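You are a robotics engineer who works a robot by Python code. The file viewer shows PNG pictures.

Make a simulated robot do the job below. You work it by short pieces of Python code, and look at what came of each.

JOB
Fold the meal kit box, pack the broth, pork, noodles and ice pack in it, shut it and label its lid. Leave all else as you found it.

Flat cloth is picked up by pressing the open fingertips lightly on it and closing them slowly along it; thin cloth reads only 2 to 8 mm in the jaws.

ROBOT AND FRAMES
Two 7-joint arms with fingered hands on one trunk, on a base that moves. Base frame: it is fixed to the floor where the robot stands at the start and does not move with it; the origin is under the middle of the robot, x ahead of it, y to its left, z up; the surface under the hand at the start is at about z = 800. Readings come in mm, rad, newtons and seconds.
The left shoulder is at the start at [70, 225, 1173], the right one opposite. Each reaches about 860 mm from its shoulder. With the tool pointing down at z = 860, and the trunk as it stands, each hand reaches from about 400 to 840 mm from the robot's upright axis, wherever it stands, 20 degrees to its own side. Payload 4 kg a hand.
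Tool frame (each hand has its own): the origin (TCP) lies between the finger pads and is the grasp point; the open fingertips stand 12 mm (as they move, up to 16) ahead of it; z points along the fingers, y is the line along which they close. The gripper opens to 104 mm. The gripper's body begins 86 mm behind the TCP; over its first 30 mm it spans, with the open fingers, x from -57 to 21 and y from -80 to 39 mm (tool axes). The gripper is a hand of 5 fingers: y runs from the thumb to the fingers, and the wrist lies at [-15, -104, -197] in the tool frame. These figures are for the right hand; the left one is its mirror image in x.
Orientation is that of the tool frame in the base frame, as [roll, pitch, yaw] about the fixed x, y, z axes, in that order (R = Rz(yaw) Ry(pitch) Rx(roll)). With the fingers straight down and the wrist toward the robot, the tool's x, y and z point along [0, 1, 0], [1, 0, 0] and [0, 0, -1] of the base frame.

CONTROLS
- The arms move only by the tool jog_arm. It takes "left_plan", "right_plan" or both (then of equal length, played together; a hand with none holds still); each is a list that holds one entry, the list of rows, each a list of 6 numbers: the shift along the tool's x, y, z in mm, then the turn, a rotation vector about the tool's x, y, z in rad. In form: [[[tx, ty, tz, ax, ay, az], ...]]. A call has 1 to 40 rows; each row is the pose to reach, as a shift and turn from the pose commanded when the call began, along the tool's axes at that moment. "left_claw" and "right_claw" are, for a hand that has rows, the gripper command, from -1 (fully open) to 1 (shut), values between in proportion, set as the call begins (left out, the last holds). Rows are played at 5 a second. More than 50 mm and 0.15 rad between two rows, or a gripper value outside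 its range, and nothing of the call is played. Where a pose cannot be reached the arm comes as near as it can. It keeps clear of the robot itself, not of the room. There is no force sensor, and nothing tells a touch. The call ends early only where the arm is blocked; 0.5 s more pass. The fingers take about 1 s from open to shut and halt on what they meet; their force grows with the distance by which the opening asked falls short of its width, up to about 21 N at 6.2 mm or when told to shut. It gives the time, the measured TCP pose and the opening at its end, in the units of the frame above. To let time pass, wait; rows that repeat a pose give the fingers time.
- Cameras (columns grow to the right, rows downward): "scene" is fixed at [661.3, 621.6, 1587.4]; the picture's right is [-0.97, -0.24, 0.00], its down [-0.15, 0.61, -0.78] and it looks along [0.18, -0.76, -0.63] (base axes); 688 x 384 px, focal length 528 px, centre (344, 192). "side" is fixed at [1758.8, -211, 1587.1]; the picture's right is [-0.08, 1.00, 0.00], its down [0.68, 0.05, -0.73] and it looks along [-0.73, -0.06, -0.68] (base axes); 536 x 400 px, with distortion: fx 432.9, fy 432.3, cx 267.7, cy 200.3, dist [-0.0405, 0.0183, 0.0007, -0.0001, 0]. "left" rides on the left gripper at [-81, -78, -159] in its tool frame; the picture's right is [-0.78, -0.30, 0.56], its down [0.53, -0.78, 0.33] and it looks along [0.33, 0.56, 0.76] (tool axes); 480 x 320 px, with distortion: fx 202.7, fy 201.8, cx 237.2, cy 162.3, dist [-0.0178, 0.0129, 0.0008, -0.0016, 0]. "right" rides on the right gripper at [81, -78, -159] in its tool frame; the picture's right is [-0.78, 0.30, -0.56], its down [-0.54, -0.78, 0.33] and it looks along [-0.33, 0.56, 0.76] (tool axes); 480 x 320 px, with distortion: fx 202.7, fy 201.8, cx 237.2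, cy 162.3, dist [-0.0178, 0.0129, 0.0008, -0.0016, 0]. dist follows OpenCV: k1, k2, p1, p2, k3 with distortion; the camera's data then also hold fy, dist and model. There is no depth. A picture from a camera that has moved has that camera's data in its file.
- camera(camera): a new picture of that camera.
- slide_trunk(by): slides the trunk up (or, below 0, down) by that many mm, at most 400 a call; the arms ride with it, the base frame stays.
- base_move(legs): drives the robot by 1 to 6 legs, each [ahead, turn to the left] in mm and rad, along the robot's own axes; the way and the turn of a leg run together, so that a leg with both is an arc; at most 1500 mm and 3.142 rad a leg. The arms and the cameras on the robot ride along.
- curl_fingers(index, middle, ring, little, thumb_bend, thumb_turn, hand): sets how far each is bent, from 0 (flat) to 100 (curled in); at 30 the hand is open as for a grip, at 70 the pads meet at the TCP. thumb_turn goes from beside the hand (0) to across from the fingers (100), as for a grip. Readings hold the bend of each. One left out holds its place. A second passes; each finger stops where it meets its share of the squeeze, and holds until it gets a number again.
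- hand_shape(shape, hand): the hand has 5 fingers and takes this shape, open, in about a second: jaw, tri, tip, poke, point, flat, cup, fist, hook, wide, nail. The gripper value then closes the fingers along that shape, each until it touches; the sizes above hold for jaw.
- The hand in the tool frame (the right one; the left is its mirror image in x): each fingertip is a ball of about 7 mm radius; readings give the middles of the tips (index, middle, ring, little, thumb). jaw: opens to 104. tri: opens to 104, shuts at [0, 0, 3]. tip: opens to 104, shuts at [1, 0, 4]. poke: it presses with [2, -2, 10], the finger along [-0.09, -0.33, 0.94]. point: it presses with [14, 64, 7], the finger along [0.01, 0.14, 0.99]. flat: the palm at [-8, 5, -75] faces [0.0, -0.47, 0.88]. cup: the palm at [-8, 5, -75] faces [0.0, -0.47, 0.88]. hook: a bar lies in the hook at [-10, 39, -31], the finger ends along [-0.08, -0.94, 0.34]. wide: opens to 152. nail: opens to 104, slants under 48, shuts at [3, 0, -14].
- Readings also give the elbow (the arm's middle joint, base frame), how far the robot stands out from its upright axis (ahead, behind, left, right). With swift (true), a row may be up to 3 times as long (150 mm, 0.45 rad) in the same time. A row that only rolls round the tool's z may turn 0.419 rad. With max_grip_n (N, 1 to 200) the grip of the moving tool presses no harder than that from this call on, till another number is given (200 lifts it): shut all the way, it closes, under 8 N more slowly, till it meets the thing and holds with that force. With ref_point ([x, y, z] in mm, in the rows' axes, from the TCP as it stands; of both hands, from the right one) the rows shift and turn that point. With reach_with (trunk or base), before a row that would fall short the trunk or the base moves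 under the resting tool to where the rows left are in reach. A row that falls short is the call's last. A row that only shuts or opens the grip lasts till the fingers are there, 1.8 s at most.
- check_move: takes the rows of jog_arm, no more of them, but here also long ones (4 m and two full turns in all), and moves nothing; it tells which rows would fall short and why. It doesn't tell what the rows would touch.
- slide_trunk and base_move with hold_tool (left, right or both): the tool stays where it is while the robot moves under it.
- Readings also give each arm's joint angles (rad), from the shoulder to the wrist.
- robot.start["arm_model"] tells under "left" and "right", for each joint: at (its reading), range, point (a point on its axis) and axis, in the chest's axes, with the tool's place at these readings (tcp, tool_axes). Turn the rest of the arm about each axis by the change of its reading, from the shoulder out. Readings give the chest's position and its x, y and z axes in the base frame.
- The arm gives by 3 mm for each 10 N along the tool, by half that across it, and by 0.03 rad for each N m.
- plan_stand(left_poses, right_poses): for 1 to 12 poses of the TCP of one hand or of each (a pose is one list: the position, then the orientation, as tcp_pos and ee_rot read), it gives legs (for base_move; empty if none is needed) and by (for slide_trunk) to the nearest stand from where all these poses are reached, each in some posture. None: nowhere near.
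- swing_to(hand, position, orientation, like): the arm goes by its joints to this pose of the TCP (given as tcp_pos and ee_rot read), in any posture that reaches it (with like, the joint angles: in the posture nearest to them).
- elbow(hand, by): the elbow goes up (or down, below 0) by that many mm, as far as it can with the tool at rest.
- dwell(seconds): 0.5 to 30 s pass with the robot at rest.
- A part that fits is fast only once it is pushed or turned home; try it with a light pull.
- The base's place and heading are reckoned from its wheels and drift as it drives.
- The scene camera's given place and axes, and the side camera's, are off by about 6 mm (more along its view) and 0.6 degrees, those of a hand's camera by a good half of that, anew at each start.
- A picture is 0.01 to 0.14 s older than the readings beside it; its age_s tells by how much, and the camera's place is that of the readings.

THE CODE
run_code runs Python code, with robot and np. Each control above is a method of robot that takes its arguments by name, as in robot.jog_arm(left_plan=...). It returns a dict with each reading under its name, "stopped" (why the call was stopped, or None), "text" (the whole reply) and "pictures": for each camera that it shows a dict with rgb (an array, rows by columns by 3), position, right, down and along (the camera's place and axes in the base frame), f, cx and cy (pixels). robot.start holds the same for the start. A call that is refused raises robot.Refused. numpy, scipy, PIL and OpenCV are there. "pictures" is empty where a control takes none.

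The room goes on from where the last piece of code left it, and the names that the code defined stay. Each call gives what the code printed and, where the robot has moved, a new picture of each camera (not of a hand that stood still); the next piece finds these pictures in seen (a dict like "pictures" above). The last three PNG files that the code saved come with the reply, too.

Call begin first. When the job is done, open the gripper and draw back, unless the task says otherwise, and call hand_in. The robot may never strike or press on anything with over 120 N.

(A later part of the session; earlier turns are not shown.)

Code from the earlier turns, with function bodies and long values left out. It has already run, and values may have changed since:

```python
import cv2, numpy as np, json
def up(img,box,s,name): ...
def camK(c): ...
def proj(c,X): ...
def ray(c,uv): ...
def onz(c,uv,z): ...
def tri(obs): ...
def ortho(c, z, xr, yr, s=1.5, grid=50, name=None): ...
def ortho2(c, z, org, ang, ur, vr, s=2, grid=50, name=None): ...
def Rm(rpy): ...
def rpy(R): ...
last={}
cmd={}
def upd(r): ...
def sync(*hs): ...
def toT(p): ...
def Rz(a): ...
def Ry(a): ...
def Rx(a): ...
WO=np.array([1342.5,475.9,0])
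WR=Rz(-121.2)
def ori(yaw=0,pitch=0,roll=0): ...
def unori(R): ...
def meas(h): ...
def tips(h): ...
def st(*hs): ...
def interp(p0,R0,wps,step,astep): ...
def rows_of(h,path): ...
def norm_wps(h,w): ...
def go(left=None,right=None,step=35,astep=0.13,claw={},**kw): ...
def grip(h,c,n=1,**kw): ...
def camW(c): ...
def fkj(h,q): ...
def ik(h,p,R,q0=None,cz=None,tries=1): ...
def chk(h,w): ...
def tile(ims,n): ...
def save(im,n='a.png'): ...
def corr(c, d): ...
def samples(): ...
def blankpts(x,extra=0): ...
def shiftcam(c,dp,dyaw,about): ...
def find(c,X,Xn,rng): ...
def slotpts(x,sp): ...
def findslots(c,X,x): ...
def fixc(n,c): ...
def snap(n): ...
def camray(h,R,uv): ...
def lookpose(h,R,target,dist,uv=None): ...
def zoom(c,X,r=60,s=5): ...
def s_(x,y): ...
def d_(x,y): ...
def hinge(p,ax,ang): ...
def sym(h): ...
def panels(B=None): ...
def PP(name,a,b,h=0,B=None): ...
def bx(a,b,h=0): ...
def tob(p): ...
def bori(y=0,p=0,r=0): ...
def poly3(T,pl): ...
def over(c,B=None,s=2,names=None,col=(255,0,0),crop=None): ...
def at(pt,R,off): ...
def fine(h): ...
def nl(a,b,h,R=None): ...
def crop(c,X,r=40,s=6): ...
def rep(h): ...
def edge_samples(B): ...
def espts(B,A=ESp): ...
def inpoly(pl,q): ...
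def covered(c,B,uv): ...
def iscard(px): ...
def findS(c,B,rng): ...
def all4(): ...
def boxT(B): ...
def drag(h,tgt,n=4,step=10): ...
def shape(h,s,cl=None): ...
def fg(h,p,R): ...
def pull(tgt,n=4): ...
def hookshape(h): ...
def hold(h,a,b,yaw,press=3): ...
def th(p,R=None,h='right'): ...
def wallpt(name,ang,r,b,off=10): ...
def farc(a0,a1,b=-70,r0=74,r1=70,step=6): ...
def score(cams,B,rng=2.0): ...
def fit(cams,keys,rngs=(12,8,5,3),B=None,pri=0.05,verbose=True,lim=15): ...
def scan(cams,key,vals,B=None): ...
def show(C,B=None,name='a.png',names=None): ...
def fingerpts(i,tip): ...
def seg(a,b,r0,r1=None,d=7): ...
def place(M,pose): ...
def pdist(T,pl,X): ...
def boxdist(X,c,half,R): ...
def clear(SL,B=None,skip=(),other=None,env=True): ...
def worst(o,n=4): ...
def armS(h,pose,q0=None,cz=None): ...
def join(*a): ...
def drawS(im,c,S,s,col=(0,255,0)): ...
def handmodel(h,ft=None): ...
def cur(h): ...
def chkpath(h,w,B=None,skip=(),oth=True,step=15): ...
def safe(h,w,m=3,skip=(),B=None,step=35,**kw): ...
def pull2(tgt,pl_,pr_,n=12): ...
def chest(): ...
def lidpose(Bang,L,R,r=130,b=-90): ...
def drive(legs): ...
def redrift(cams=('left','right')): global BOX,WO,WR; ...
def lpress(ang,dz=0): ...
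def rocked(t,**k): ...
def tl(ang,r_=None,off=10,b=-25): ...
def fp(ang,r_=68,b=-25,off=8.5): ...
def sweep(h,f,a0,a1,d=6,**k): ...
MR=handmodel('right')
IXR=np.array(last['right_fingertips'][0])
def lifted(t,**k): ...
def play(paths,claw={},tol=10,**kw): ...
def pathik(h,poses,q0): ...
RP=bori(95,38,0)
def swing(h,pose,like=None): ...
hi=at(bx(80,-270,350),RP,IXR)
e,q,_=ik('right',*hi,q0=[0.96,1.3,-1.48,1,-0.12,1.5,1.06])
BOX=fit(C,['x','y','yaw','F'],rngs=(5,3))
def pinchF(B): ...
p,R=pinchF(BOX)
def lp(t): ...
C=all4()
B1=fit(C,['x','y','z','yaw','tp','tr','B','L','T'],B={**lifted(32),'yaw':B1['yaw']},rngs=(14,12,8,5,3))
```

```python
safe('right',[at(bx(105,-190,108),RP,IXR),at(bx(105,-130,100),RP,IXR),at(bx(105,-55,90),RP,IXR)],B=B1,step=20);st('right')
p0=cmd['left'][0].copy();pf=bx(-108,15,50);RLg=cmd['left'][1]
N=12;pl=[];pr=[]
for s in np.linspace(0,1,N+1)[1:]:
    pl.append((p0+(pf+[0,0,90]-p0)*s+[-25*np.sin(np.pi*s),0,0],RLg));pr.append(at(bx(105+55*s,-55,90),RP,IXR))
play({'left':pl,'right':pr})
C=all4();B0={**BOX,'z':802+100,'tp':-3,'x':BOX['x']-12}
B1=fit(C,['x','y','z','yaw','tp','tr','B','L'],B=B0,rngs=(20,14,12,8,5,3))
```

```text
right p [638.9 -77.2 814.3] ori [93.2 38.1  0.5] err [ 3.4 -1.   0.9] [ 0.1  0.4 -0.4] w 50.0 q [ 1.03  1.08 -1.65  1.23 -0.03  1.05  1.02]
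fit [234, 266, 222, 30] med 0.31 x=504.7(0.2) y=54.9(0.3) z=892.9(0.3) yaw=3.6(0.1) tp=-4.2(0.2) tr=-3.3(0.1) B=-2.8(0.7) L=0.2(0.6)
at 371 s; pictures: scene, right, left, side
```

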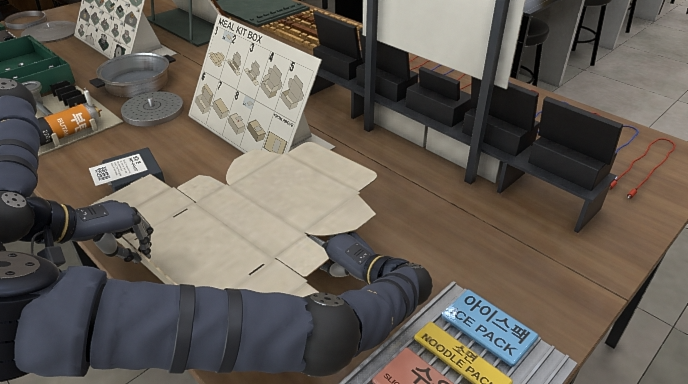

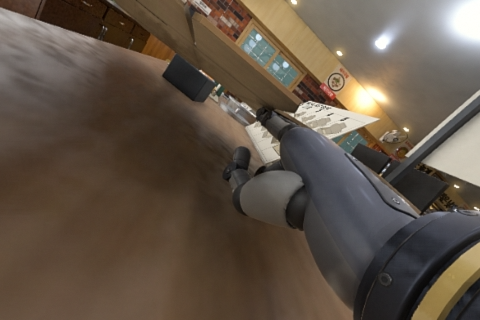

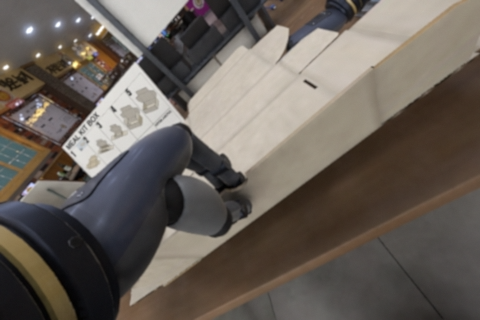

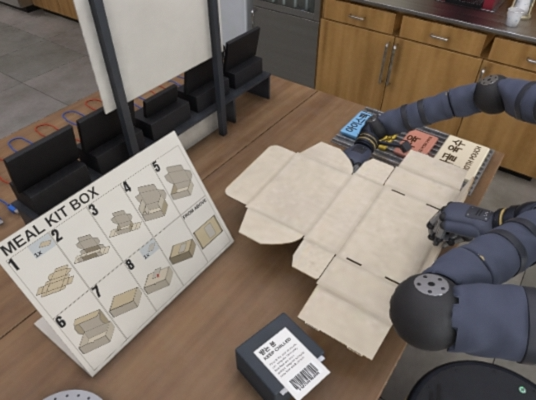

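```python
go(left=cmd['left'][0]+[5,-12,0],right=cmd['right'][0]+[0,-25,0],step=8)
go(left=cmd['left'][0]+[2,0,-70],step=10)
C=all4();B1=fit(C,['x','y','z','yaw','tp','tr','B','L','F'],B={**B1,'y':B1['y']-15,'tp':-20,'z':845,'tr':0},rngs=(20,14,12,8,5,3))
print(PP('base',-82,124,0,B1),PP('base',-82,-124,0,B1),meas('left')[0]);st()
```

```text
fit [183, 289, 174, 24] med 0.33 x=510.0(0.3) y=36.4(0.3) z=848.1(0.4) yaw=0.4(0.1) tp=-20.8(0.4) tr=-4.8(0.1) B=-3.2(1.0) L=1.1(0.8) F=89.5(0.4)
[436.2809775  159.47289002 809.2156206 ] [430.52781815 -87.69347677 828.7012124 ] [416.99627408  52.58778978 871.1       ]
left p [417.   52.6 871.1] ori [-2.2 14.9  0.1] err [-0.1  0.9 -0.9] [ 0.1 -0.1  0.3] w 0.0 q [ 1.32  0.09 -1.96  2.26  0.25 -1.72  1.87]
right p [ 692.9 -104.   814.7] ori [93.3 38.   0.4] err [ 2.4 -0.5  1.3] [-0.   0.3 -0.3] w 53.2 q [ 1.06  0.94 -1.65  0.86 -0.03  1.28  1.05]
at 375 s; pictures: scene, right, left, side
```

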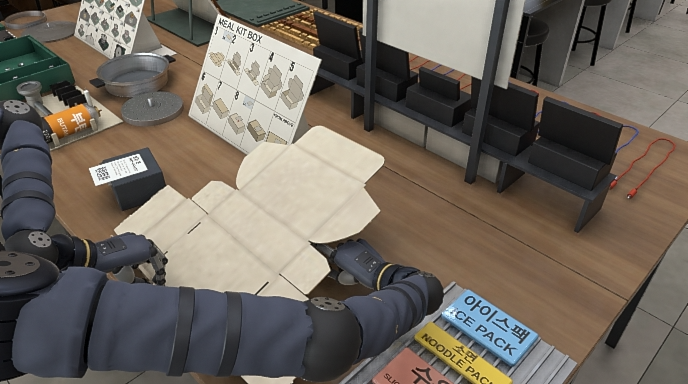

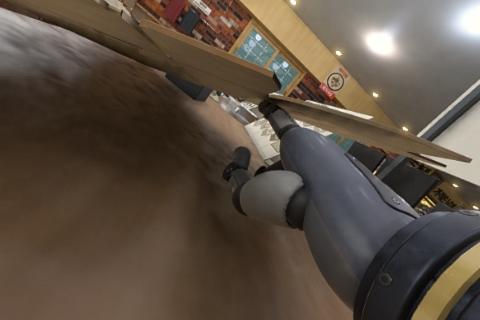

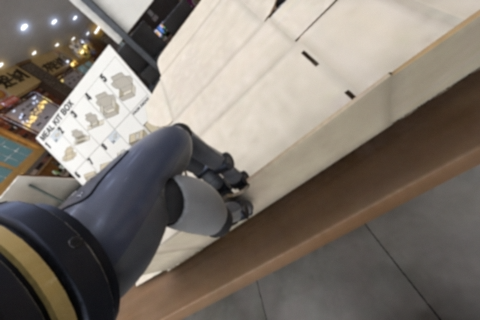

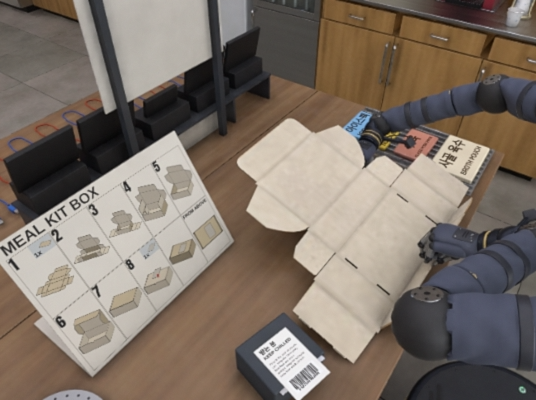

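```python
go(left=cmd['left'][0]+[2,0,-17],step=5)
grip('left',0.1,4)
C=all4();B1=fit(C,['x','y','z','yaw','tp','tr','B','L','F'],B={**B1,'tp':-25,'z':836,'tr':0,'F':83},rngs=(12,8,5,3))
print(PP('base',-82,124,0,B1),PP('base',-82,-124,0,B1),worst(clear(cur('left'),B1)))
```

```text
fit [196, 284, 165, 166] med 0.41 x=502.3(0.2) y=38.4(0.3) z=838.4(0.3) yaw=-2.5(0.0) tp=-25.2(0.3) tr=-0.2(0.1) B=-5.5(0.9) L=3.9(0.7) F=81.2(0.4)
[433.79965854 165.56084878 803.09402909] [422.49550665 -82.17996893 803.9327118 ] thumb3/F:1 thumb2/F:4 thumb1/F:21 ring2/F:26
at 378 s; pictures: scene, left, side
```

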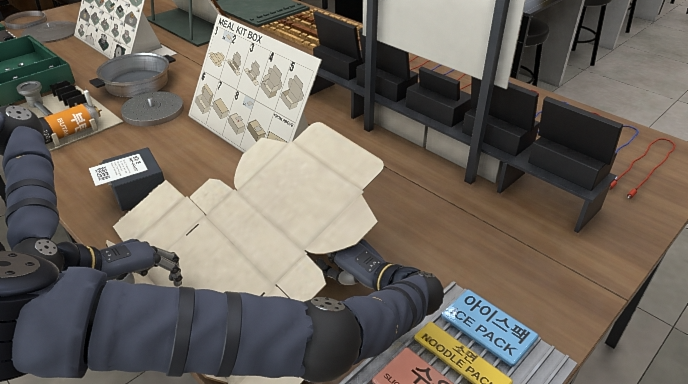

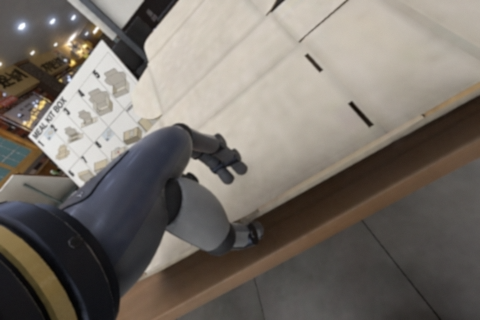

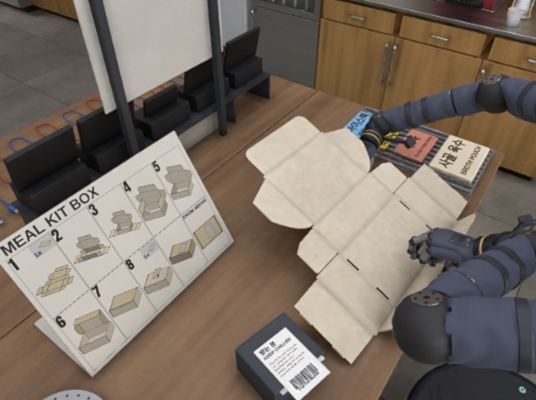

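```python
safe('left',[cmd['left'][0]+[-12,0,2],cmd['left'][0]+[-40,0,45],cmd['left'][0]+[-40,0,110]],B=B1,m=0,step=15)
shape('left','jaw',-1)
C=all4();B1=fit(C,['x','y','z','yaw','tp','tr','B','L','F'],B=B1,rngs=(8,5,3))
fc=PP('base',-82,0,0,B1);BOX.update(yaw=B1['yaw'],F=B1['F'],z=802);c_=fc+Rz(B1['yaw'])@[82,0,0];BOX.update(x=c_[0],y=c_[1])
RH=bori(-85,0,0);print(ik('left',bx(5,-25,10),RH))
go(right=cmd['right'][0]+[12,0,2],step=6)
safe('left',[(bx(-20,-5,150),bori(-60,0,0)),(bx(-3,-25,75),RH)],B=B1);fine('left');st('left')
print(worst(clear(cur('left'),B1)))
go(left=[bx(-3,-25,60),bx(2,-25,35)],step=6)
C=all4();B2=fit(C,['x','y','z','yaw','tp','tr','B','L'],B={**rocked(12),'B':22,'L':5},rngs=(20,14,8,5,3));print(rep('left'),rep('right'))
```

```text
Traceback (most recent call last):
  File "code65", line 2, in <module>
    safe('left',[cmd['left'][0]+[-12,0,2],cmd['left'][0]+[-40,0,45],cmd['left'][0]+[-40,0,110]],B=B1,m=0,step=15)
    ~~~~^^^^^^^^^^^^^^^^^^^^^^^^^^^^^^^^^^^^^^^^^^^^^^^^^^^^^^^^^^^^^^^^^^^^^^^^^^^^^^^^^^^^^^^^^^^^^^^^^^^^^^^^^
  File "code36", line 15, in safe
    go(**{h:w},step=step,**kw)
    ~~^^^^^^^^^^^^^^^^^^^^^^^^
  File "code9", line 51, in go
    return play(paths,claw,**kw)
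  File "code57", line 8, in play
    sync(*paths);raise RuntimeError(f'{h} fell short {e:.0f} mm {a:.1f} deg: '+last['text'][:200])
                 ^^^^^^^^^^^^^^^^^^^^^^^^^^^^^^^^^^^^^^^^^^^^^^^^^^^^^^^^^^^^^^^^^^^^^^^^^^^^^^^^^
RuntimeError: left fell short 80 mm 0.2 deg: t: 379.6
left_tcp_pos: [1188.3, 116.4, 885.5]
left_ee_rot: [2.883, -0.001, -0.589]
left_grip_width: 46.0
left_shape: tri
left_bend: [51.0, 52.0, 95.0, 96.0, 53.0, 100.0]
left_fingertips: [[-10.1, 31.7
at 380 s; pictures: scene, right, left, side
```

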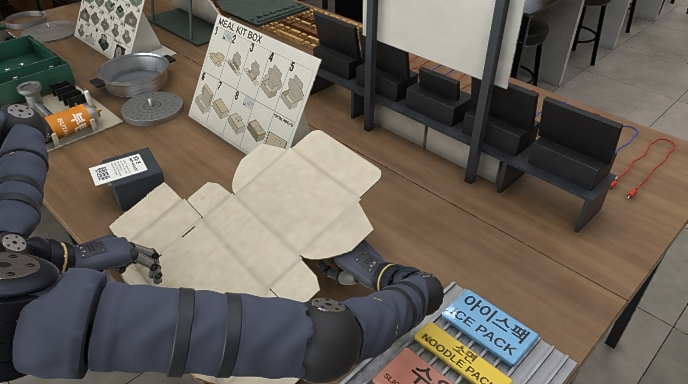

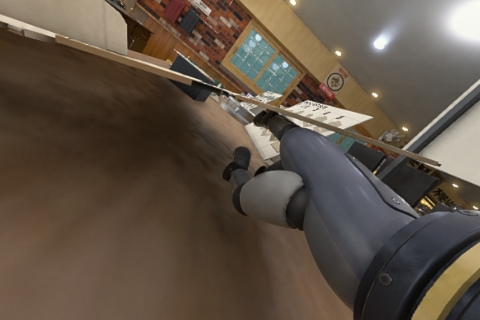

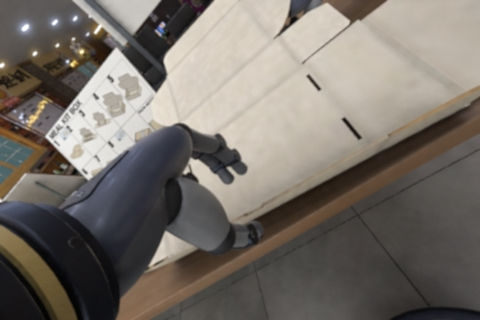

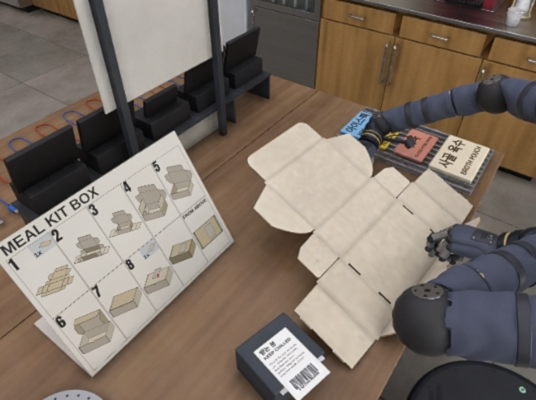

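```python
C=all4();B1=fit(C,['x','y','z','yaw','tp','tr','B','L','F'],B=B1,rngs=(12,8,5,3));st('left')
print(PP('base',-82,124,0,B1),PP('base',-82,-124,0,B1),worst(clear(cur('left'),B1)))
p,R=cmd['left']
for w in([(p+[0,10,25],R),(p+[5,40,70],R)],[(p+[0,0,50],R)]): print(chk('left',w)[:400],worst(chkpath('left',w,B1)))
```

```text
fit [186, 279, 203, 249] med 0.27 x=494.2(0.1) y=43.1(0.2) z=831.2(0.1) yaw=-3.5(0.0) tp=-20.9(0.1) tr=-0.6(0.0) B=1.4(0.3) L=-1.4(0.4) F=80.3(0.5)
left p [386.9  52.5 885.5] ori [-2.3 14.8  0.1] err [0. 0. 0.] [0. 0. 0.] w 46.0 q [ 1.31  0.06 -1.94  2.35  0.27 -1.84  1.89]
[425.85731619 171.50383219 800.66633758] [409.58104742 -75.94792657 803.25673589] thumb3/F:13 thumb2/F:31 middle3/F:35 index3/F:37
every row is in reach
left fingertips at the last pose, as now bent (base frame): [[1194.0, 69.0, 960.0], [1209.0, 60.0, 960.0], [1251.0, 93.0, 1007.0], [1263.0, 89.0, 1014.0], [1236.0, 115.0, 945.0]] thumb3/F:17 thumb2/F:37 middle3/F:41 index3/F:44
every row is in reach
left fingertips at the last pose, as now bent (base frame): [[1162.0, 95.0, 940.0], [1178.0, 85.0, 940.0], [1220.0, 119.0, 987.0], [1231.0, 114.0, 994.0], [1204.0, 140.0, 925.0]] thumb3/F:18 thumb2/F:37 middle3/F:42 index3/F:44
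at 380 s; pictures: scene, side
```

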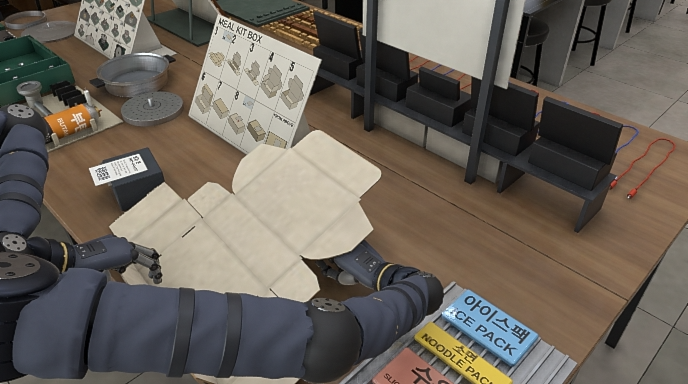

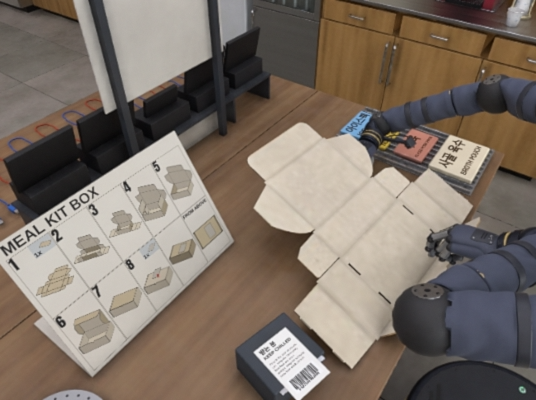

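```python
safe('left',[(p+[0,10,25],R),(p+[5,40,70],R),(p+[60,70,110],ori(-35,5,0))],B=B1,step=25)
shape('left','jaw',-1)
C=all4();B1=fit(C,['x','y','z','yaw','tp','tr','B','L','F'],B=B1,rngs=(8,5,3))
fc=PP('base',-82,0,0,B1);BOX.update(yaw=B1['yaw'],F=B1['F'],z=802);c_=fc+Rz(B1['yaw'])@[82,0,0];BOX.update(x=c_[0],y=c_[1])
RH=bori(-85,0,0);print(ik('left',bx(5,-25,10),RH))
safe('left',[(bx(-20,-5,150),bori(-60,0,0)),(bx(0,-25,75),RH)],B=B1);fine('left');st('left')
print(worst(clear(cur('left'),B1)))
go(left=[bx(0,-25,55),bx(5,-25,30)],step=6)
C=all4();B2=fit(C,['x','y','z','yaw','tp','tr','B','L'],B={**rocked(10),'B':20,'L':5},rngs=(20,14,8,5,3));print(rep('left'),rep('right'))
```

```text
fit [148, 229, 111, 34] med 0.45 x=462.4(0.3) y=57.8(0.4) z=831.2(0.5) yaw=-7.5(0.1) tp=-19.3(0.5) tr=-0.3(0.1) B=-1.4(1.2) L=1.6(0.9) F=95.0(0.6)
(np.float64(0.0), array([ 1.21,  0.2 , -1.65,  1.59,  1.61, -0.9 , -0.69]), array([[ 330.,  398., 1059.],
       [ 488.,  135., 1009.]]))
left p [464.   31.  877.7] ori [-92.9  -0.4   0. ] err [ 0.2 -1.4  0.7] [ 0.4 -0.  -0.3] w 95.7 q [ 1.4   0.22 -1.7   1.68  1.74 -0.87 -0.62]
ring3/base:22 middle3/base:24 index3/base:30 thumb3/base:33
fit [143, 223, 59, 238] med 0.61 x=421.0(0.2) y=66.3(0.4) z=806.7(0.4) yaw=-12.5(0.1) tp=-7.6(0.3) tr=2.9(0.1) B=19.0(0.5) L=-0.5(0.7)
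[ 1.1 -0.4 -0.6] [ 2.4 -0.6  0.6]
at 399 s; pictures: scene, right, left, side
```

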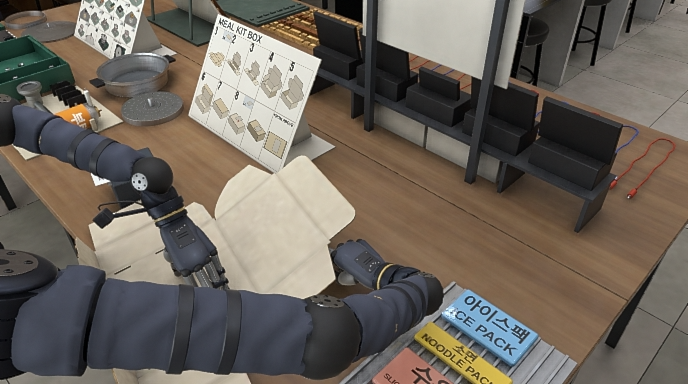

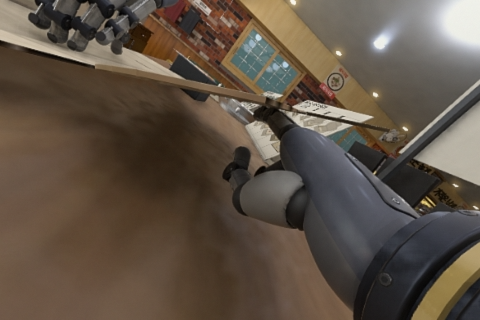

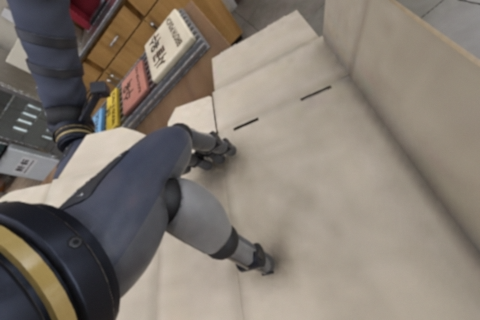

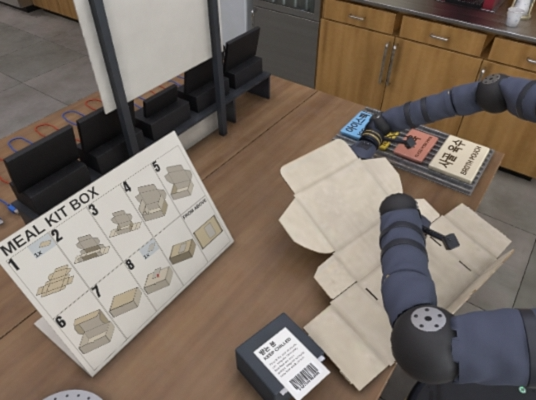

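```python
C=all4();B2=fit(C,['x','y','z','yaw','tp','tr','B','L'],B={**B2,'F':82},rngs=(14,8,5,3));show(C,B2)
print(((tips('left')-PP('base',0,0,0,B2))@panels(B2)['base'][0][:3,:3]).round(),worst(clear(cur('left'),B2)),worst(clear(cur('right'),B2)))
print(last['t'])
```

```text
fit [170, 226, 75, 164] med 0.31 x=418.3(0.2) y=70.9(0.3) z=811.9(0.3) yaw=-12.7(0.1) tp=-9.8(0.3) tr=2.1(0.1) B=8.7(0.7) L=7.1(0.5)
[[ 65. -86.   8.]
 [ 81. -84.   5.]
 [ 98. -82.   6.]
 [116. -75.  22.]
 [ 52.  31.   9.]] ring3/B:-4 middle3/base:-3 middle3/B:-3 thumb3/base:0 index3/L:3 index2/L:4 index1/L:4 index1/WR:4
396.0
at 402 s; pictures: a.png
```

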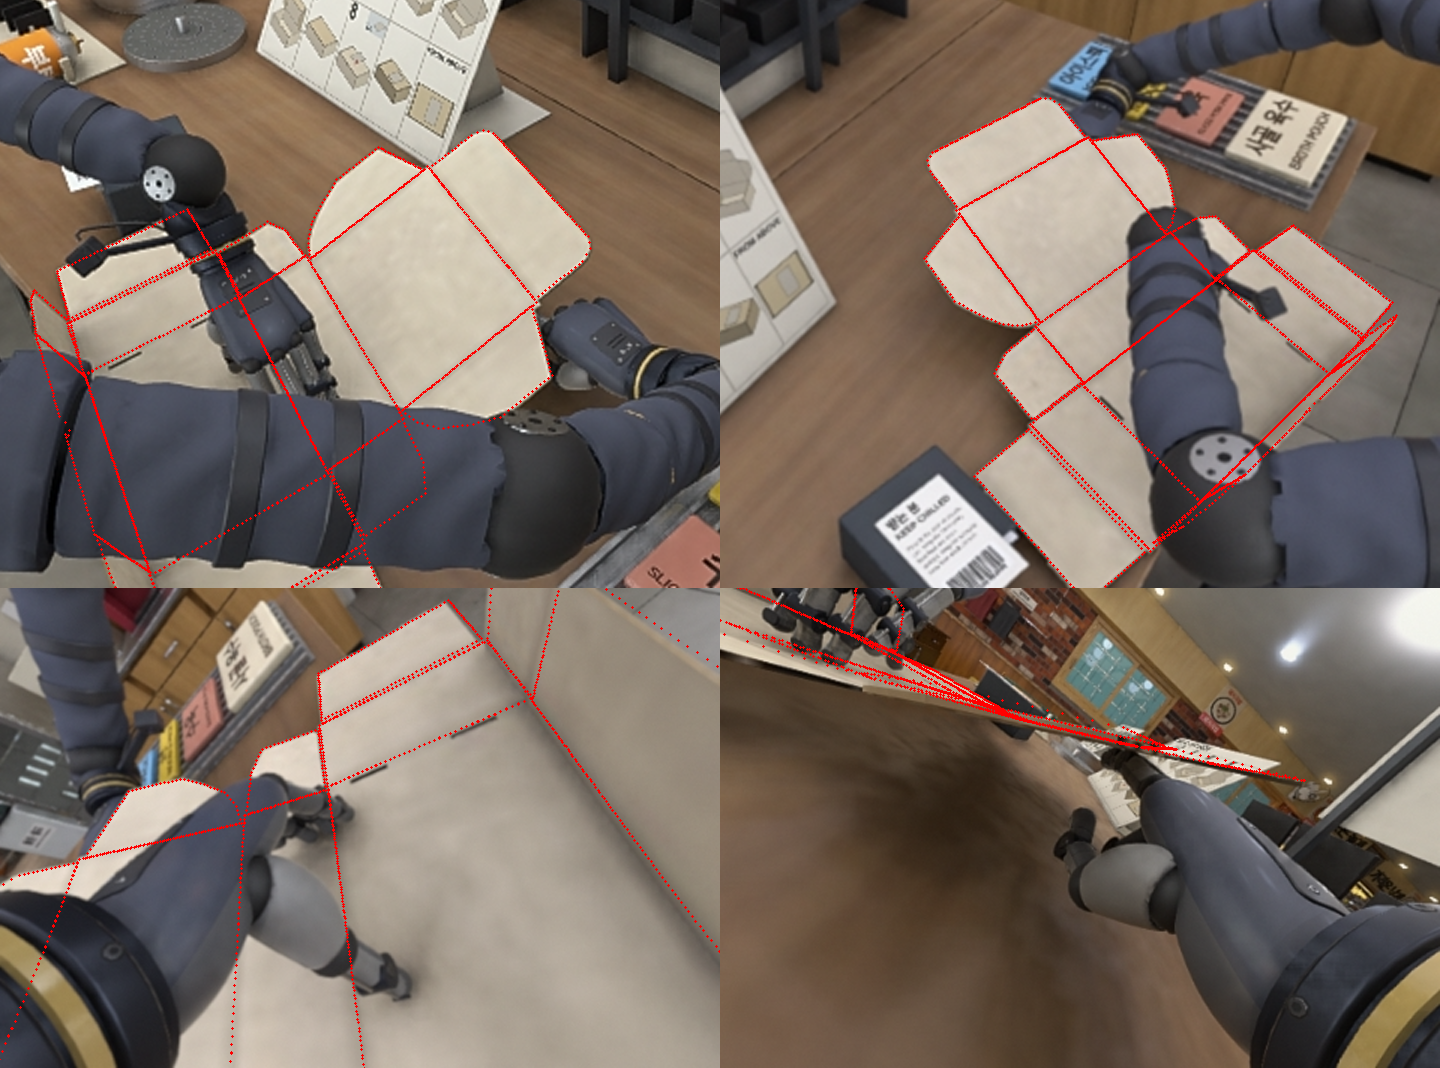

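```python
BOX.update(x=B2['x'],y=B2['y'],yaw=B2['yaw'],z=802,F=82,B=20,L=10)
ftl=np.array(last['left_fingertips']);MIDL=(ftl[0]+ftl[4])/2
def holdpose(h,a,b,hh,R): 
    ft=np.array(last[h+'_fingertips']);return at(bx(a,b,hh),R,(ft[0]+ft[4])/2)
RH=bori(-87,0,24)
w=[holdpose('left',60,-25,24,bori(-82,0,10)),holdpose('left',60,-25,14,bori(-85,0,20)),holdpose('left',60,-25,5,RH)]
print(chk('left',w)[:60],worst(clear(place(handmodel('left'),w[-1]),{**BOX,'B':90,'L':10}),6))
go(left=w,step=5,astep=0.08);print(rep('left'))
C=all4();BOX=fit(C,['x','y','yaw','B','L'],B={**BOX,'B':22,'L':12},rngs=(20,14,8,5,3));print(tob(tips('left')).round(),tob(tips('right'))[0].round(),last['t'])
```

```text
every row is in reach
left fingertips at the last pose, as n little1/B:-9 little2/B:-9 ring2/B:-8 ring3/B:-8 little1/L:-7 index3/base:-6
[0.6 0.  1.1]
fit [165, 233, 41, 97] med 0.37 x=419.6(0.2) y=68.5(0.3) yaw=-12.8(0.1) B=21.7(0.2) L=10.0(0.3)
[[ 60. -83.   5.]
 [ 74. -81.  10.]
 [ 87. -81.  20.]
 [ 94. -78.  44.]
 [ 58.  38.   8.]] [275. -53.  85.] 406.8
at 409 s; pictures: scene, left, side
```

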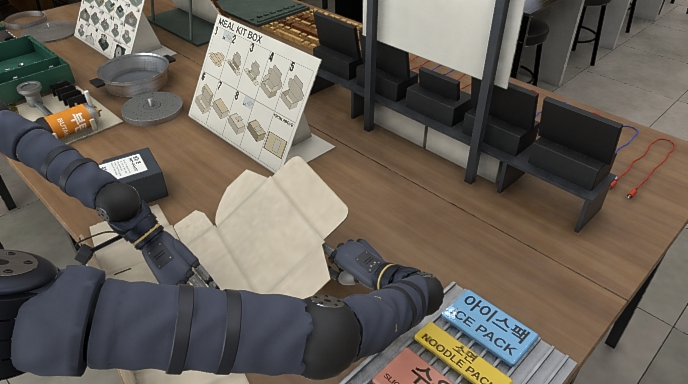

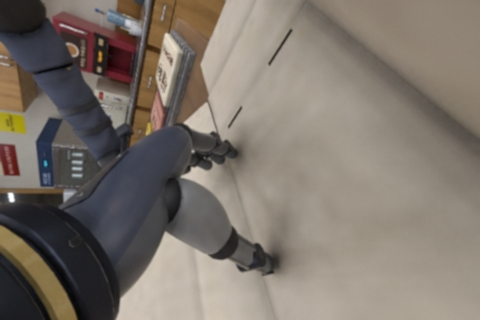

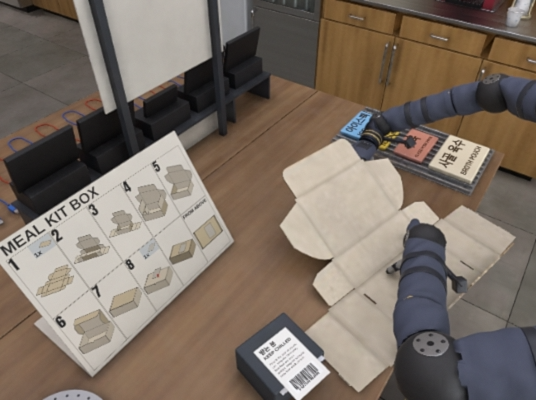

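```python
go(left=cmd['left'][0]+[0,0,-3],floor=795)
upd(robot.curl_fingers(ring=95,little=95,hand='left'));print(rep('left'),tob(tips('left')).round())
RP=bori(100,35,0)
def lq(Bang,r_,L): return lidpose(Bang,L,RP,r=r_,b=-55)
pth=[(30,185,10),(40,160,12),(50,140,13),(60,130,13),(70,125,12),(80,120,12)]
for x_ in pth:
    pose,B=lq(*x_);print(x_,tob(pose[0]+pose[1]@IXR).round(),worst(clear(place(MR,pose),B,skip=('index3','index2'),other=cur('left')),3),'|',worst(clear(cur('left'),B,skip=('base','table')),2))
print(chk('right',[lq(*x_)[0] for x_ in pth])[:100])
```

```text
[-0.5 -3.2  5.6] [[ 59. -79.   5.]
 [ 73. -84.  13.]
 [ 86. -41.  25.]
 [ 96. -42.  38.]
 [ 57.  34.   8.]]
(30, 185, 10) [238. -55. 101.] palm/WR:-1 index1/WR:0 index1/L:1 | middle3/B:1 ring3/B:5
(40, 160, 12) [200. -55. 109.] index1/L:3 index1/WR:4 palm/WR:4 | middle3/B:1 ring3/B:3
(50, 140, 13) [169. -55. 111.] index1/L:5 index1/WR:6 palm/WR:8 | ring3/B:-0 little3/B:0
(60, 130, 13) [145. -55. 114.] index1/L:6 index1/WR:8 palm/WR:11 | little3/B:-6 ring3/B:-3
(70, 125, 12) [125. -55. 118.] index1/L:8 thumb3/L:8 thumb3/WR:9 | ring3/B:-7 little3/B:-5
(80, 120, 12) [104. -55. 119.] thumb3/L:2 thumb3/B:2 thumb3/WR:3 | little2/B:-7 little3/B:-7
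every row is in reach
right fingertips at the last pose, as now bent (base frame): [[1067.0, 35.0, 9
at 414 s; pictures: scene, side
```

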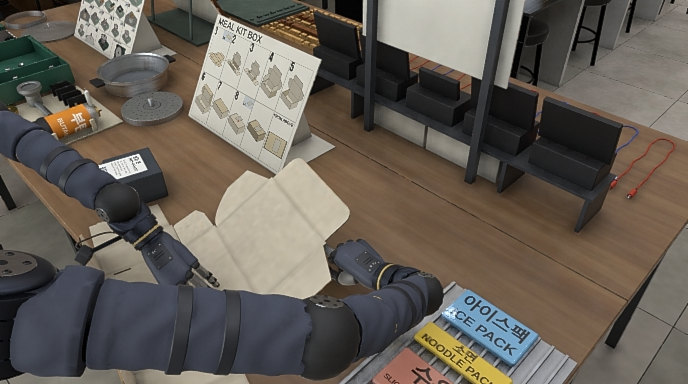

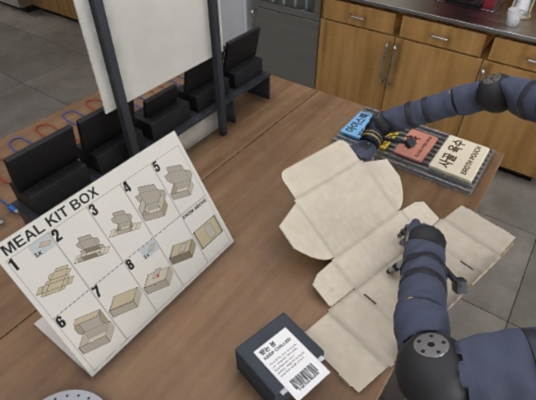

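```python
upd(robot.dwell(seconds=0.5));print(tob(tips('left')).round())
go(right=[lq(*x_)[0] for x_ in pth[:4]],step=14)
C=all4();BOX=fit(C,['x','y','yaw','B','L'],B={**BOX,'B':58,'L':13},rngs=(20,14,8,5,3));print(rep('left'),rep('right'),worst(clear(cur('left'),{**BOX,'B':80},skip=('base','table')),3))
```

```text
[[ 59. -79.   5.]
 [ 73. -84.  13.]
 [ 78. -20.  32.]
 [ 89. -23.  39.]
 [ 57.  35.   8.]]
fit [165, 229, 70, 164] med 0.55 x=418.7(0.2) y=69.4(0.3) yaw=-12.4(0.0) B=59.2(0.3) L=6.0(0.3)
[-0.4 -3.1  5.6] [3.3 0.2 0.4] middle3/B:-0 little2/B:5 little3/B:5
at 418 s; pictures: scene, right, side
```

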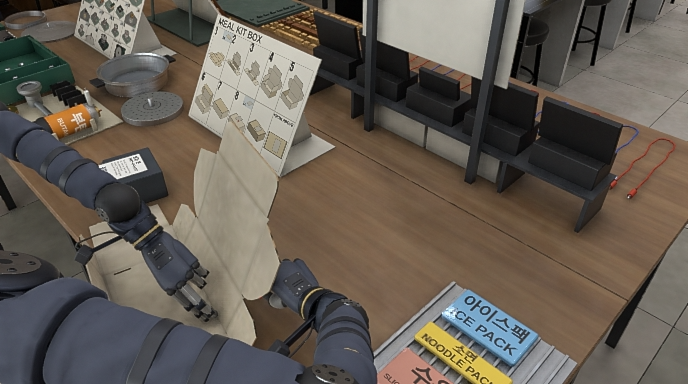

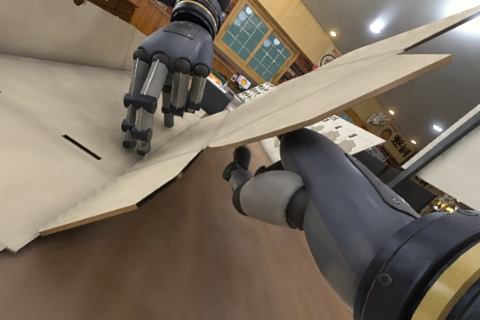

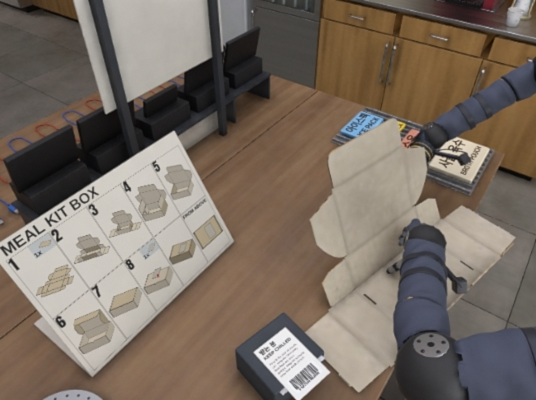

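```python
def lq(Bang,r_=120,L=6,b=-55): return lidpose(Bang,L,bori(100,35,np.interp(Bang,[55,90,132],[0,15,25])),r=r_,b=b)
w=[lq(a)[0] for a in(66,73,80,87)];print(chk('right',w)[:40],worst(clear(place(MR,w[-1]),lq(87)[1],skip=('index3',)),3))
go(right=w,step=14)
C=all4();BOX=fit(C,['x','y','yaw','B','L'],B={**BOX,'B':85,'L':7},rngs=(14,8,5,3));print(rep('left'),rep('right'))
go(right=[lq(a,r_,0)[0] for a,r_ in((80,120),(70,120),(60,125),(50,135),(40,155),(32,175))],step=14)
C=all4();BOX.update(L=0);BOX=scan(C,'B',np.arange(30,70,2));BOX=fit(C,['x','y','yaw','B','L'],rngs=(8,5,3));print(worst(clear(cur('right'))))
```

```text
every row is in reach
right fingertips a thumb3/L:2 thumb3/B:3 thumb3/WR:3
fit [162, 206, 70, 208] med 0.65 x=415.2(0.2) y=70.9(0.4) yaw=-13.1(0.0) B=80.1(0.2) L=12.6(0.3)
[-1.1 -3.2  5.4] [3.4 0.7 0.1]
fit [184, 222, 55, 53] med 0.32 x=419.1(0.2) y=71.7(0.3) yaw=-12.5(0.1) B=43.9(0.3) L=-1.6(0.4)
wrist/packs:27 thumb2/table:29 thumb3/table:30 palm/WR:30
at 424 s; pictures: scene, right, left, side
```

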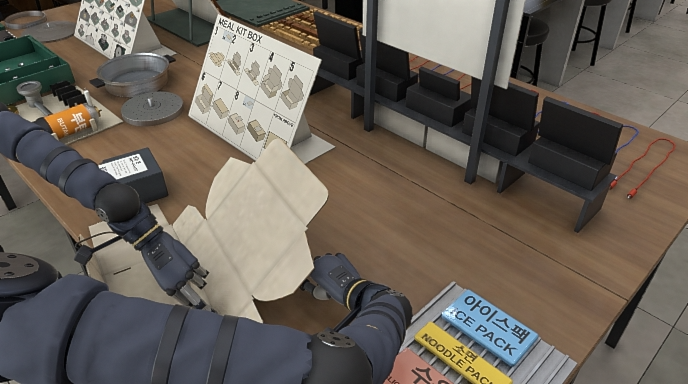

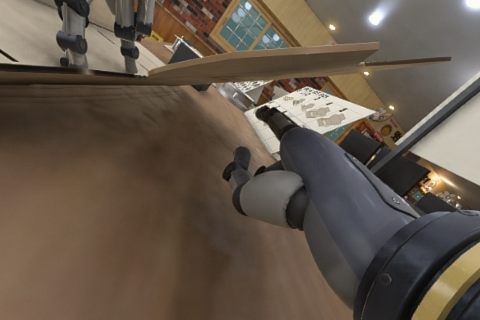

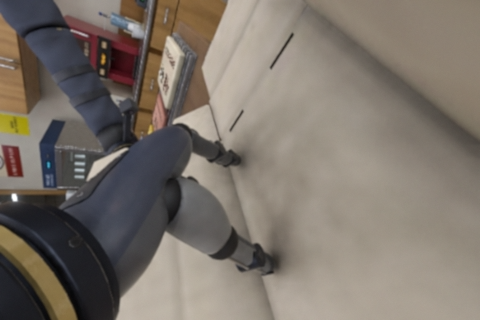

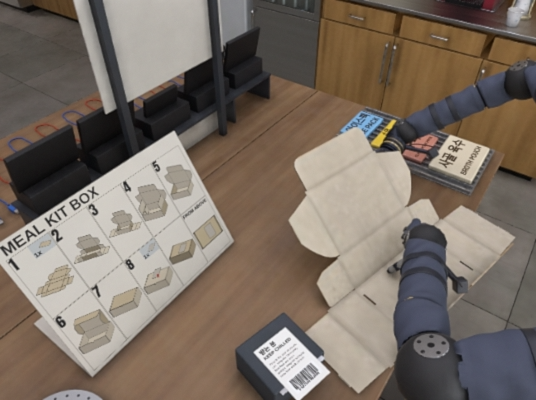

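```python
go(right=cmd['right'][0]+[25,-60,10],step=20)
go(left=cmd['left'][0]+[0,0,8],floor=795,step=4)
shape('left','jaw',-1) if False else None
ft=np.array(last['left_fingertips']);print(tob(tips('left')).round(1))
RH=bori(-88,0,14)
def hp(B,a,b,hh,y=-88,r=14):
    ft=np.array(last['left_fingertips']);return at(PP('base',a,b,hh,B),Rz(B['yaw'])@ori(y,0,r),(ft[0]+ft[4])/2)
print(worst(chkpath('left',hp(BOX,62,0,11.5))))
go(left=hp(BOX,60,0,12),step=8);print(tob(tips('left')).round(1))
tg=dict(x=490,y=42,yaw=-9)
w=[hp({**BOX,**{k:BOX[k]+(v-BOX[k])*s for k,v in tg.items()}},67,0,11) for s in np.linspace(0,1,9)]
print(worst(clear(cur('right'),{**BOX,**tg})))
go(left=w,step=10);BOX.update(tg)
C=all4();BOX=fit(C,['x','y','yaw','B','L','F'],rngs=(14,8,5,3));print(tob(tips('left')).round(1))
```

```text
[[ 61.8 -68.4   8.9]
 [ 77.  -86.8  19.6]
 [ 60.  -14.2  77.2]
 [ 69.4 -13.7  85.2]
 [ 60.1  30.5  15.9]]
index3/base:-3 index3/table:1 thumb3/base:4 middle3/B:5
[[ 60.  -45.6   7.7]
 [ 78.1 -69.   16.5]
 [ 71.9   3.6  76.2]
 [ 82.6   4.   82.5]
 [ 61.7  48.5  16. ]]
index1/WR:-9 index2/WR:-7 index3/WR:-7 index3/L:-7
fit [209, 262, 74, 206] med 0.5 x=479.9(0.2) y=42.8(0.3) yaw=-2.5(0.0) B=49.1(0.2) L=-3.4(0.3) F=78.4(0.3)
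[[ 70.1 -56.5   7.9]
 [ 83.6 -84.6  15.6]
 [ 88.2  -9.9  76.5]
 [ 98.8 -10.8  82.9]
 [ 83.6  36.1  16.4]]
at 429 s; pictures: scene, right, left, side
```

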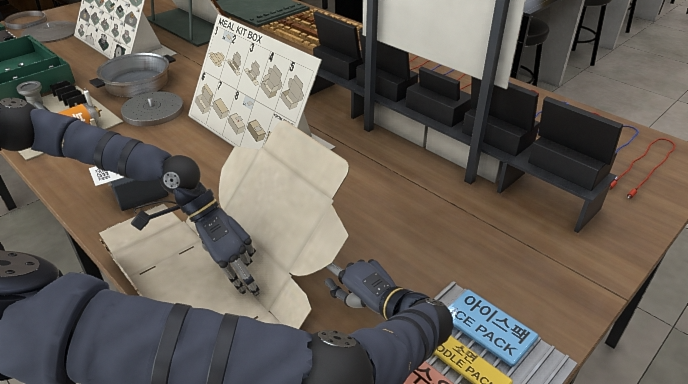

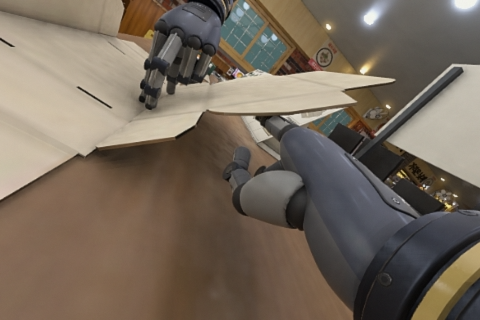

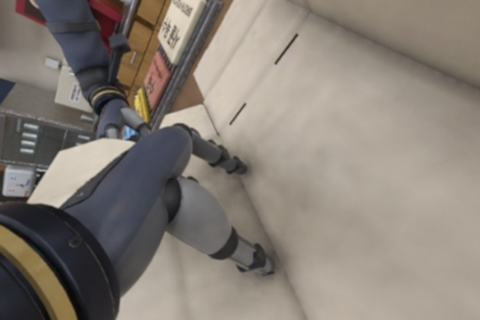

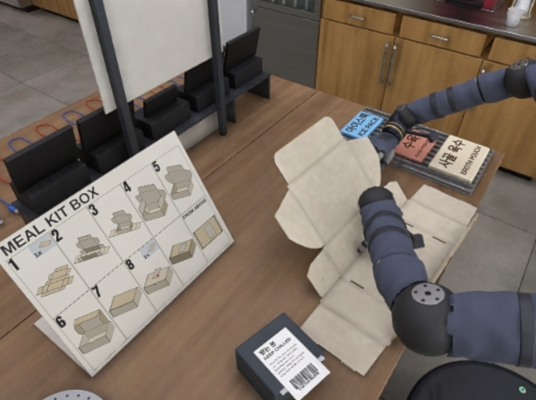

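```python
go(right=cmd['right'][0]+[20,0,-5],step=10)
go(left=cmd['left'][0]+[-45,0,25],step=15)
shape('left','tri',-1)
def holdp(h,a,b,yaw,roll,hh):
    ft=np.array(last[h+'_fingertips']);best=None
    for pt in np.arange(-8,8,.25):
        R=bori(yaw,pt,roll);z=(ft@R.T)[:,2];i=int(np.argmin(z[:4]));d=abs(z[i]-7-(z[4]-8.3))
        if best is None or d<best[0]: best=(d,R,i)
    d,R,i=best;m=(ft[i]+ft[4])/2
    p=bx(a,b);p[2]=802.8+7.65+hh
    return at(p,R,m)
def hold(h,a,b,yaw,roll=0,press=5,via=True):
    w=holdp(h,a,b,yaw,roll,12)
    safe(h,w,m=2);fine(h);go(**{h:holdp(h,a,b,yaw,roll,-press)},step=8,floor=795,tol=16);print('hold',rep(h),tob(tips(h))[[0,1,4]].round(1).tolist())
C=all4();BOX=fit(C,['x','y','yaw','B','L','F'],rngs=(8,5,3))
ML=handmodel('left')
for a_,ro in((-10,22),(-15,28),(-5,30)):
    hp_=holdp('left',a_,-20,-88,ro,0)
    print(a_,ro,ik('left',*hp_)[0],[worst(clear(place(ML,hp_),{**BOX,'B':Bq,'L':8},skip=('base','table')),2) for Bq in(105,115,122)])
```

```text
fit [205, 248, 67, 185] med 0.36 x=480.6(0.2) y=42.8(0.3) yaw=-2.4(0.0) B=43.9(0.2) L=-2.5(0.3) F=78.5(0.2)
-10 22 0.0 ['wrist/T:29 palm/L:29', 'wrist/T:-17 wrist/L:-13', 'wrist/T:-45 wrist/L:-36']
-15 28 0.0 ['thumb1/F:19 palm/F:22', 'wrist/T:10 wrist/L:13', 'wrist/T:-24 wrist/L:-14']
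-5 30 0.0 ['thumb1/F:24 palm/F:27', 'wrist/T:9 wrist/L:11', 'wrist/T:-24 wrist/L:-17']
at 437 s; pictures: scene, right, left, side
```

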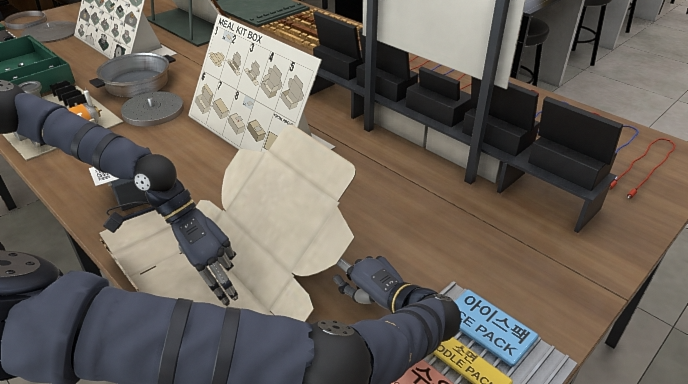

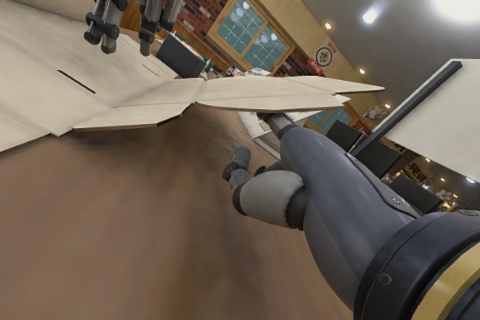

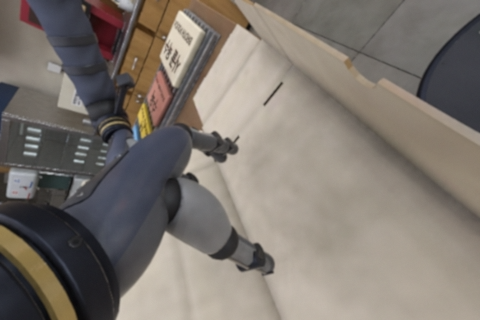

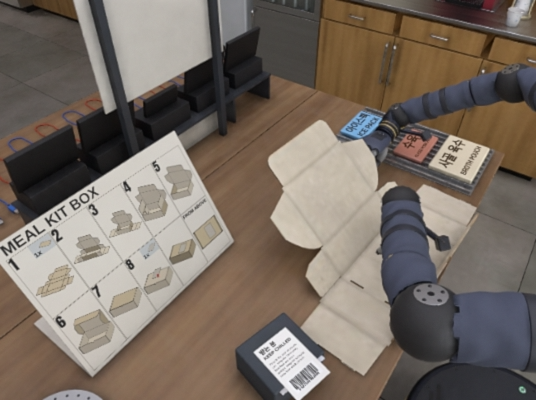

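```python
for a_,b_,yw,ro in((-15,50,-88,30),(-15,50,-88,38),(-5,50,-88,42),(-25,50,-88,32),(-15,50,-100,36)):
    hp_=holdp('left',a_,b_,yw,ro,0);e,q,A=armS('left',hp_)
    print(a_,b_,yw,ro,e,[worst(clear(join(place(ML,hp_),A),{**BOX,'B':Bq,'L':0},skip=('base','table')),3) for Bq in(125,134)])
def bq(Bang):
    r_=np.interp(Bang,[40,50,70,90,105,140],[150,135,115,95,72,68]);L=np.interp(Bang,[44,70,90,100],[-2,6,4,0])
    R=bori(np.interp(Bang,[44,90,134],[100,104,100]),np.interp(Bang,[60,105,134],[35,15,5]),np.interp(Bang,[55,90,134],[0,15,15]))
    B={**BOX,'B':Bang,'L':L};return at(PP('L' if r_>80 else 'B',82+r_,np.interp(Bang,[44,100],[-60,-30]),-8.5,B),R,IXR),B
q=last['right_joint angles']
for a_ in(40,50,65,80,95,105,120,134):
    pose,B=bq(a_);e,q,A=armS('right',pose,q0=q);print(a_,e,q,worst(clear(join(place(MR,pose),A),B,skip=('index3',)),3))
```

```text
-15 50 -88 30 0.0 ['wrist/WL:3 palm/L:4 little1/L:6', 'wrist/WL:-29 wrist/L:-26 palm/L:-20']
-15 50 -88 38 0.0 ['thumb1/F:0 palm/F:4 thumb3/SL:11', 'palm/L:-8 wrist/WL:-7 wrist/L:-6']
-5 50 -88 42 0.0 ['thumb1/F:2 palm/F:3 wrist/F:9', 'palm/L:-9 little1/L:-7 wrist/WL:-3']
-25 50 -88 32 0.0 ['thumb1/F:4 palm/F:6 thumb3/SL:11', 'wrist/WL:-16 wrist/L:-15 wrist/T:-12']
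-15 50 -100 36 0.0 ['wrist/WL:4 palm/F:8 forearm/WL:9', 'wrist/WL:-27 wrist/L:-16 palm/L:-14']
40 0.0 [ 1.12  0.85 -1.7   0.77 -0.09  1.33  1.07] palm/WR:-2 index1/WR:-1 index1/L:-0
50 0.0 [ 1.13  0.97 -1.71  1.   -0.1   1.22  1.08] index2/L:1 index1/L:3 index1/WR:3
65 0.0 [ 1.19  1.03 -1.75  1.18 -0.17  1.16  1.18] index2/L:4 index1/L:8 index1/WR:12
80 0.0 [ 1.28  1.05 -1.83  1.3  -0.3   1.14  1.35] index2/L:7 thumb3/L:10 thumb3/B:10
95 0.0 [ 1.35  1.05 -1.9   1.39 -0.42  1.1   1.5 ] thumb3/B:7 index2/L:9 thumb2/B:9
105 0.0 [ 1.38  1.07 -1.94  1.47 -0.5   1.01  1.58] thumb3/B:4 thumb2/B:6 thumb2/BR:8
120 0.0 [ 1.45  1.12 -2.    1.61 -0.62  0.92  1.73] thumb3/B:2 thumb2/B:2 thumb2/BR:4
134 0.0 [ 1.51  1.14 -2.06  1.71 -0.74  0.85  1.88] thumb2/B:2 thumb3/B:2 thumb2/BR:4
at 437 s; pictures: none, as the robot has not moved
```

```python
def bq(Bang):
    r_=np.interp(Bang,[40,50,70,90,105,140],[150,135,115,95,72,68]);L=np.interp(Bang,[44,70,90,100],[-2,6,4,0])
    R=bori(np.interp(Bang,[44,90,134],[100,104,104]),np.interp(Bang,[60,105,134],[35,15,5]),np.interp(Bang,[55,85,105,134],[0,5,0,-15]))
    B={**BOX,'B':Bang,'L':L};return at(PP('L' if r_>80 else 'B',82+r_,np.interp(Bang,[44,100],[-60,0]),-8.5,B),R,IXR),B
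q=last['right_joint angles']
for a_ in(50,65,80,95,105,120,134):
    pose,B=bq(a_);e,q,A=armS('right',pose,q0=q);print(a_,e,worst(clear(join(place(MR,pose),A),B,skip=('index3',)),3))
safe('left',holdp('left',0,40,-88,25,25))
hold('left',-10,42,-88,37,press=7)
```

```text
50 0.0 index2/L:1 index1/L:3 index1/WR:3
65 0.0 index2/L:3 index1/L:7 index1/WR:11
80 0.0 index2/L:5 thumb3/L:9 thumb3/B:9
95 0.0 thumb3/B:6 index2/L:7 thumb2/B:9
105 0.0 thumb3/B:4 thumb2/B:6 index2/B:7
120 0.0 thumb3/B:2 thumb2/B:4 index2/B:8
134 0.0 thumb3/B:2 thumb2/B:3 index2/B:9
hold [-1.6 -0.3  5. ] [[-10.1, -16.4, 7.8], [2.7, -17.5, 15.5], [-8.1, 102.2, 8.4]]
at 444 s; pictures: scene, left, side
```

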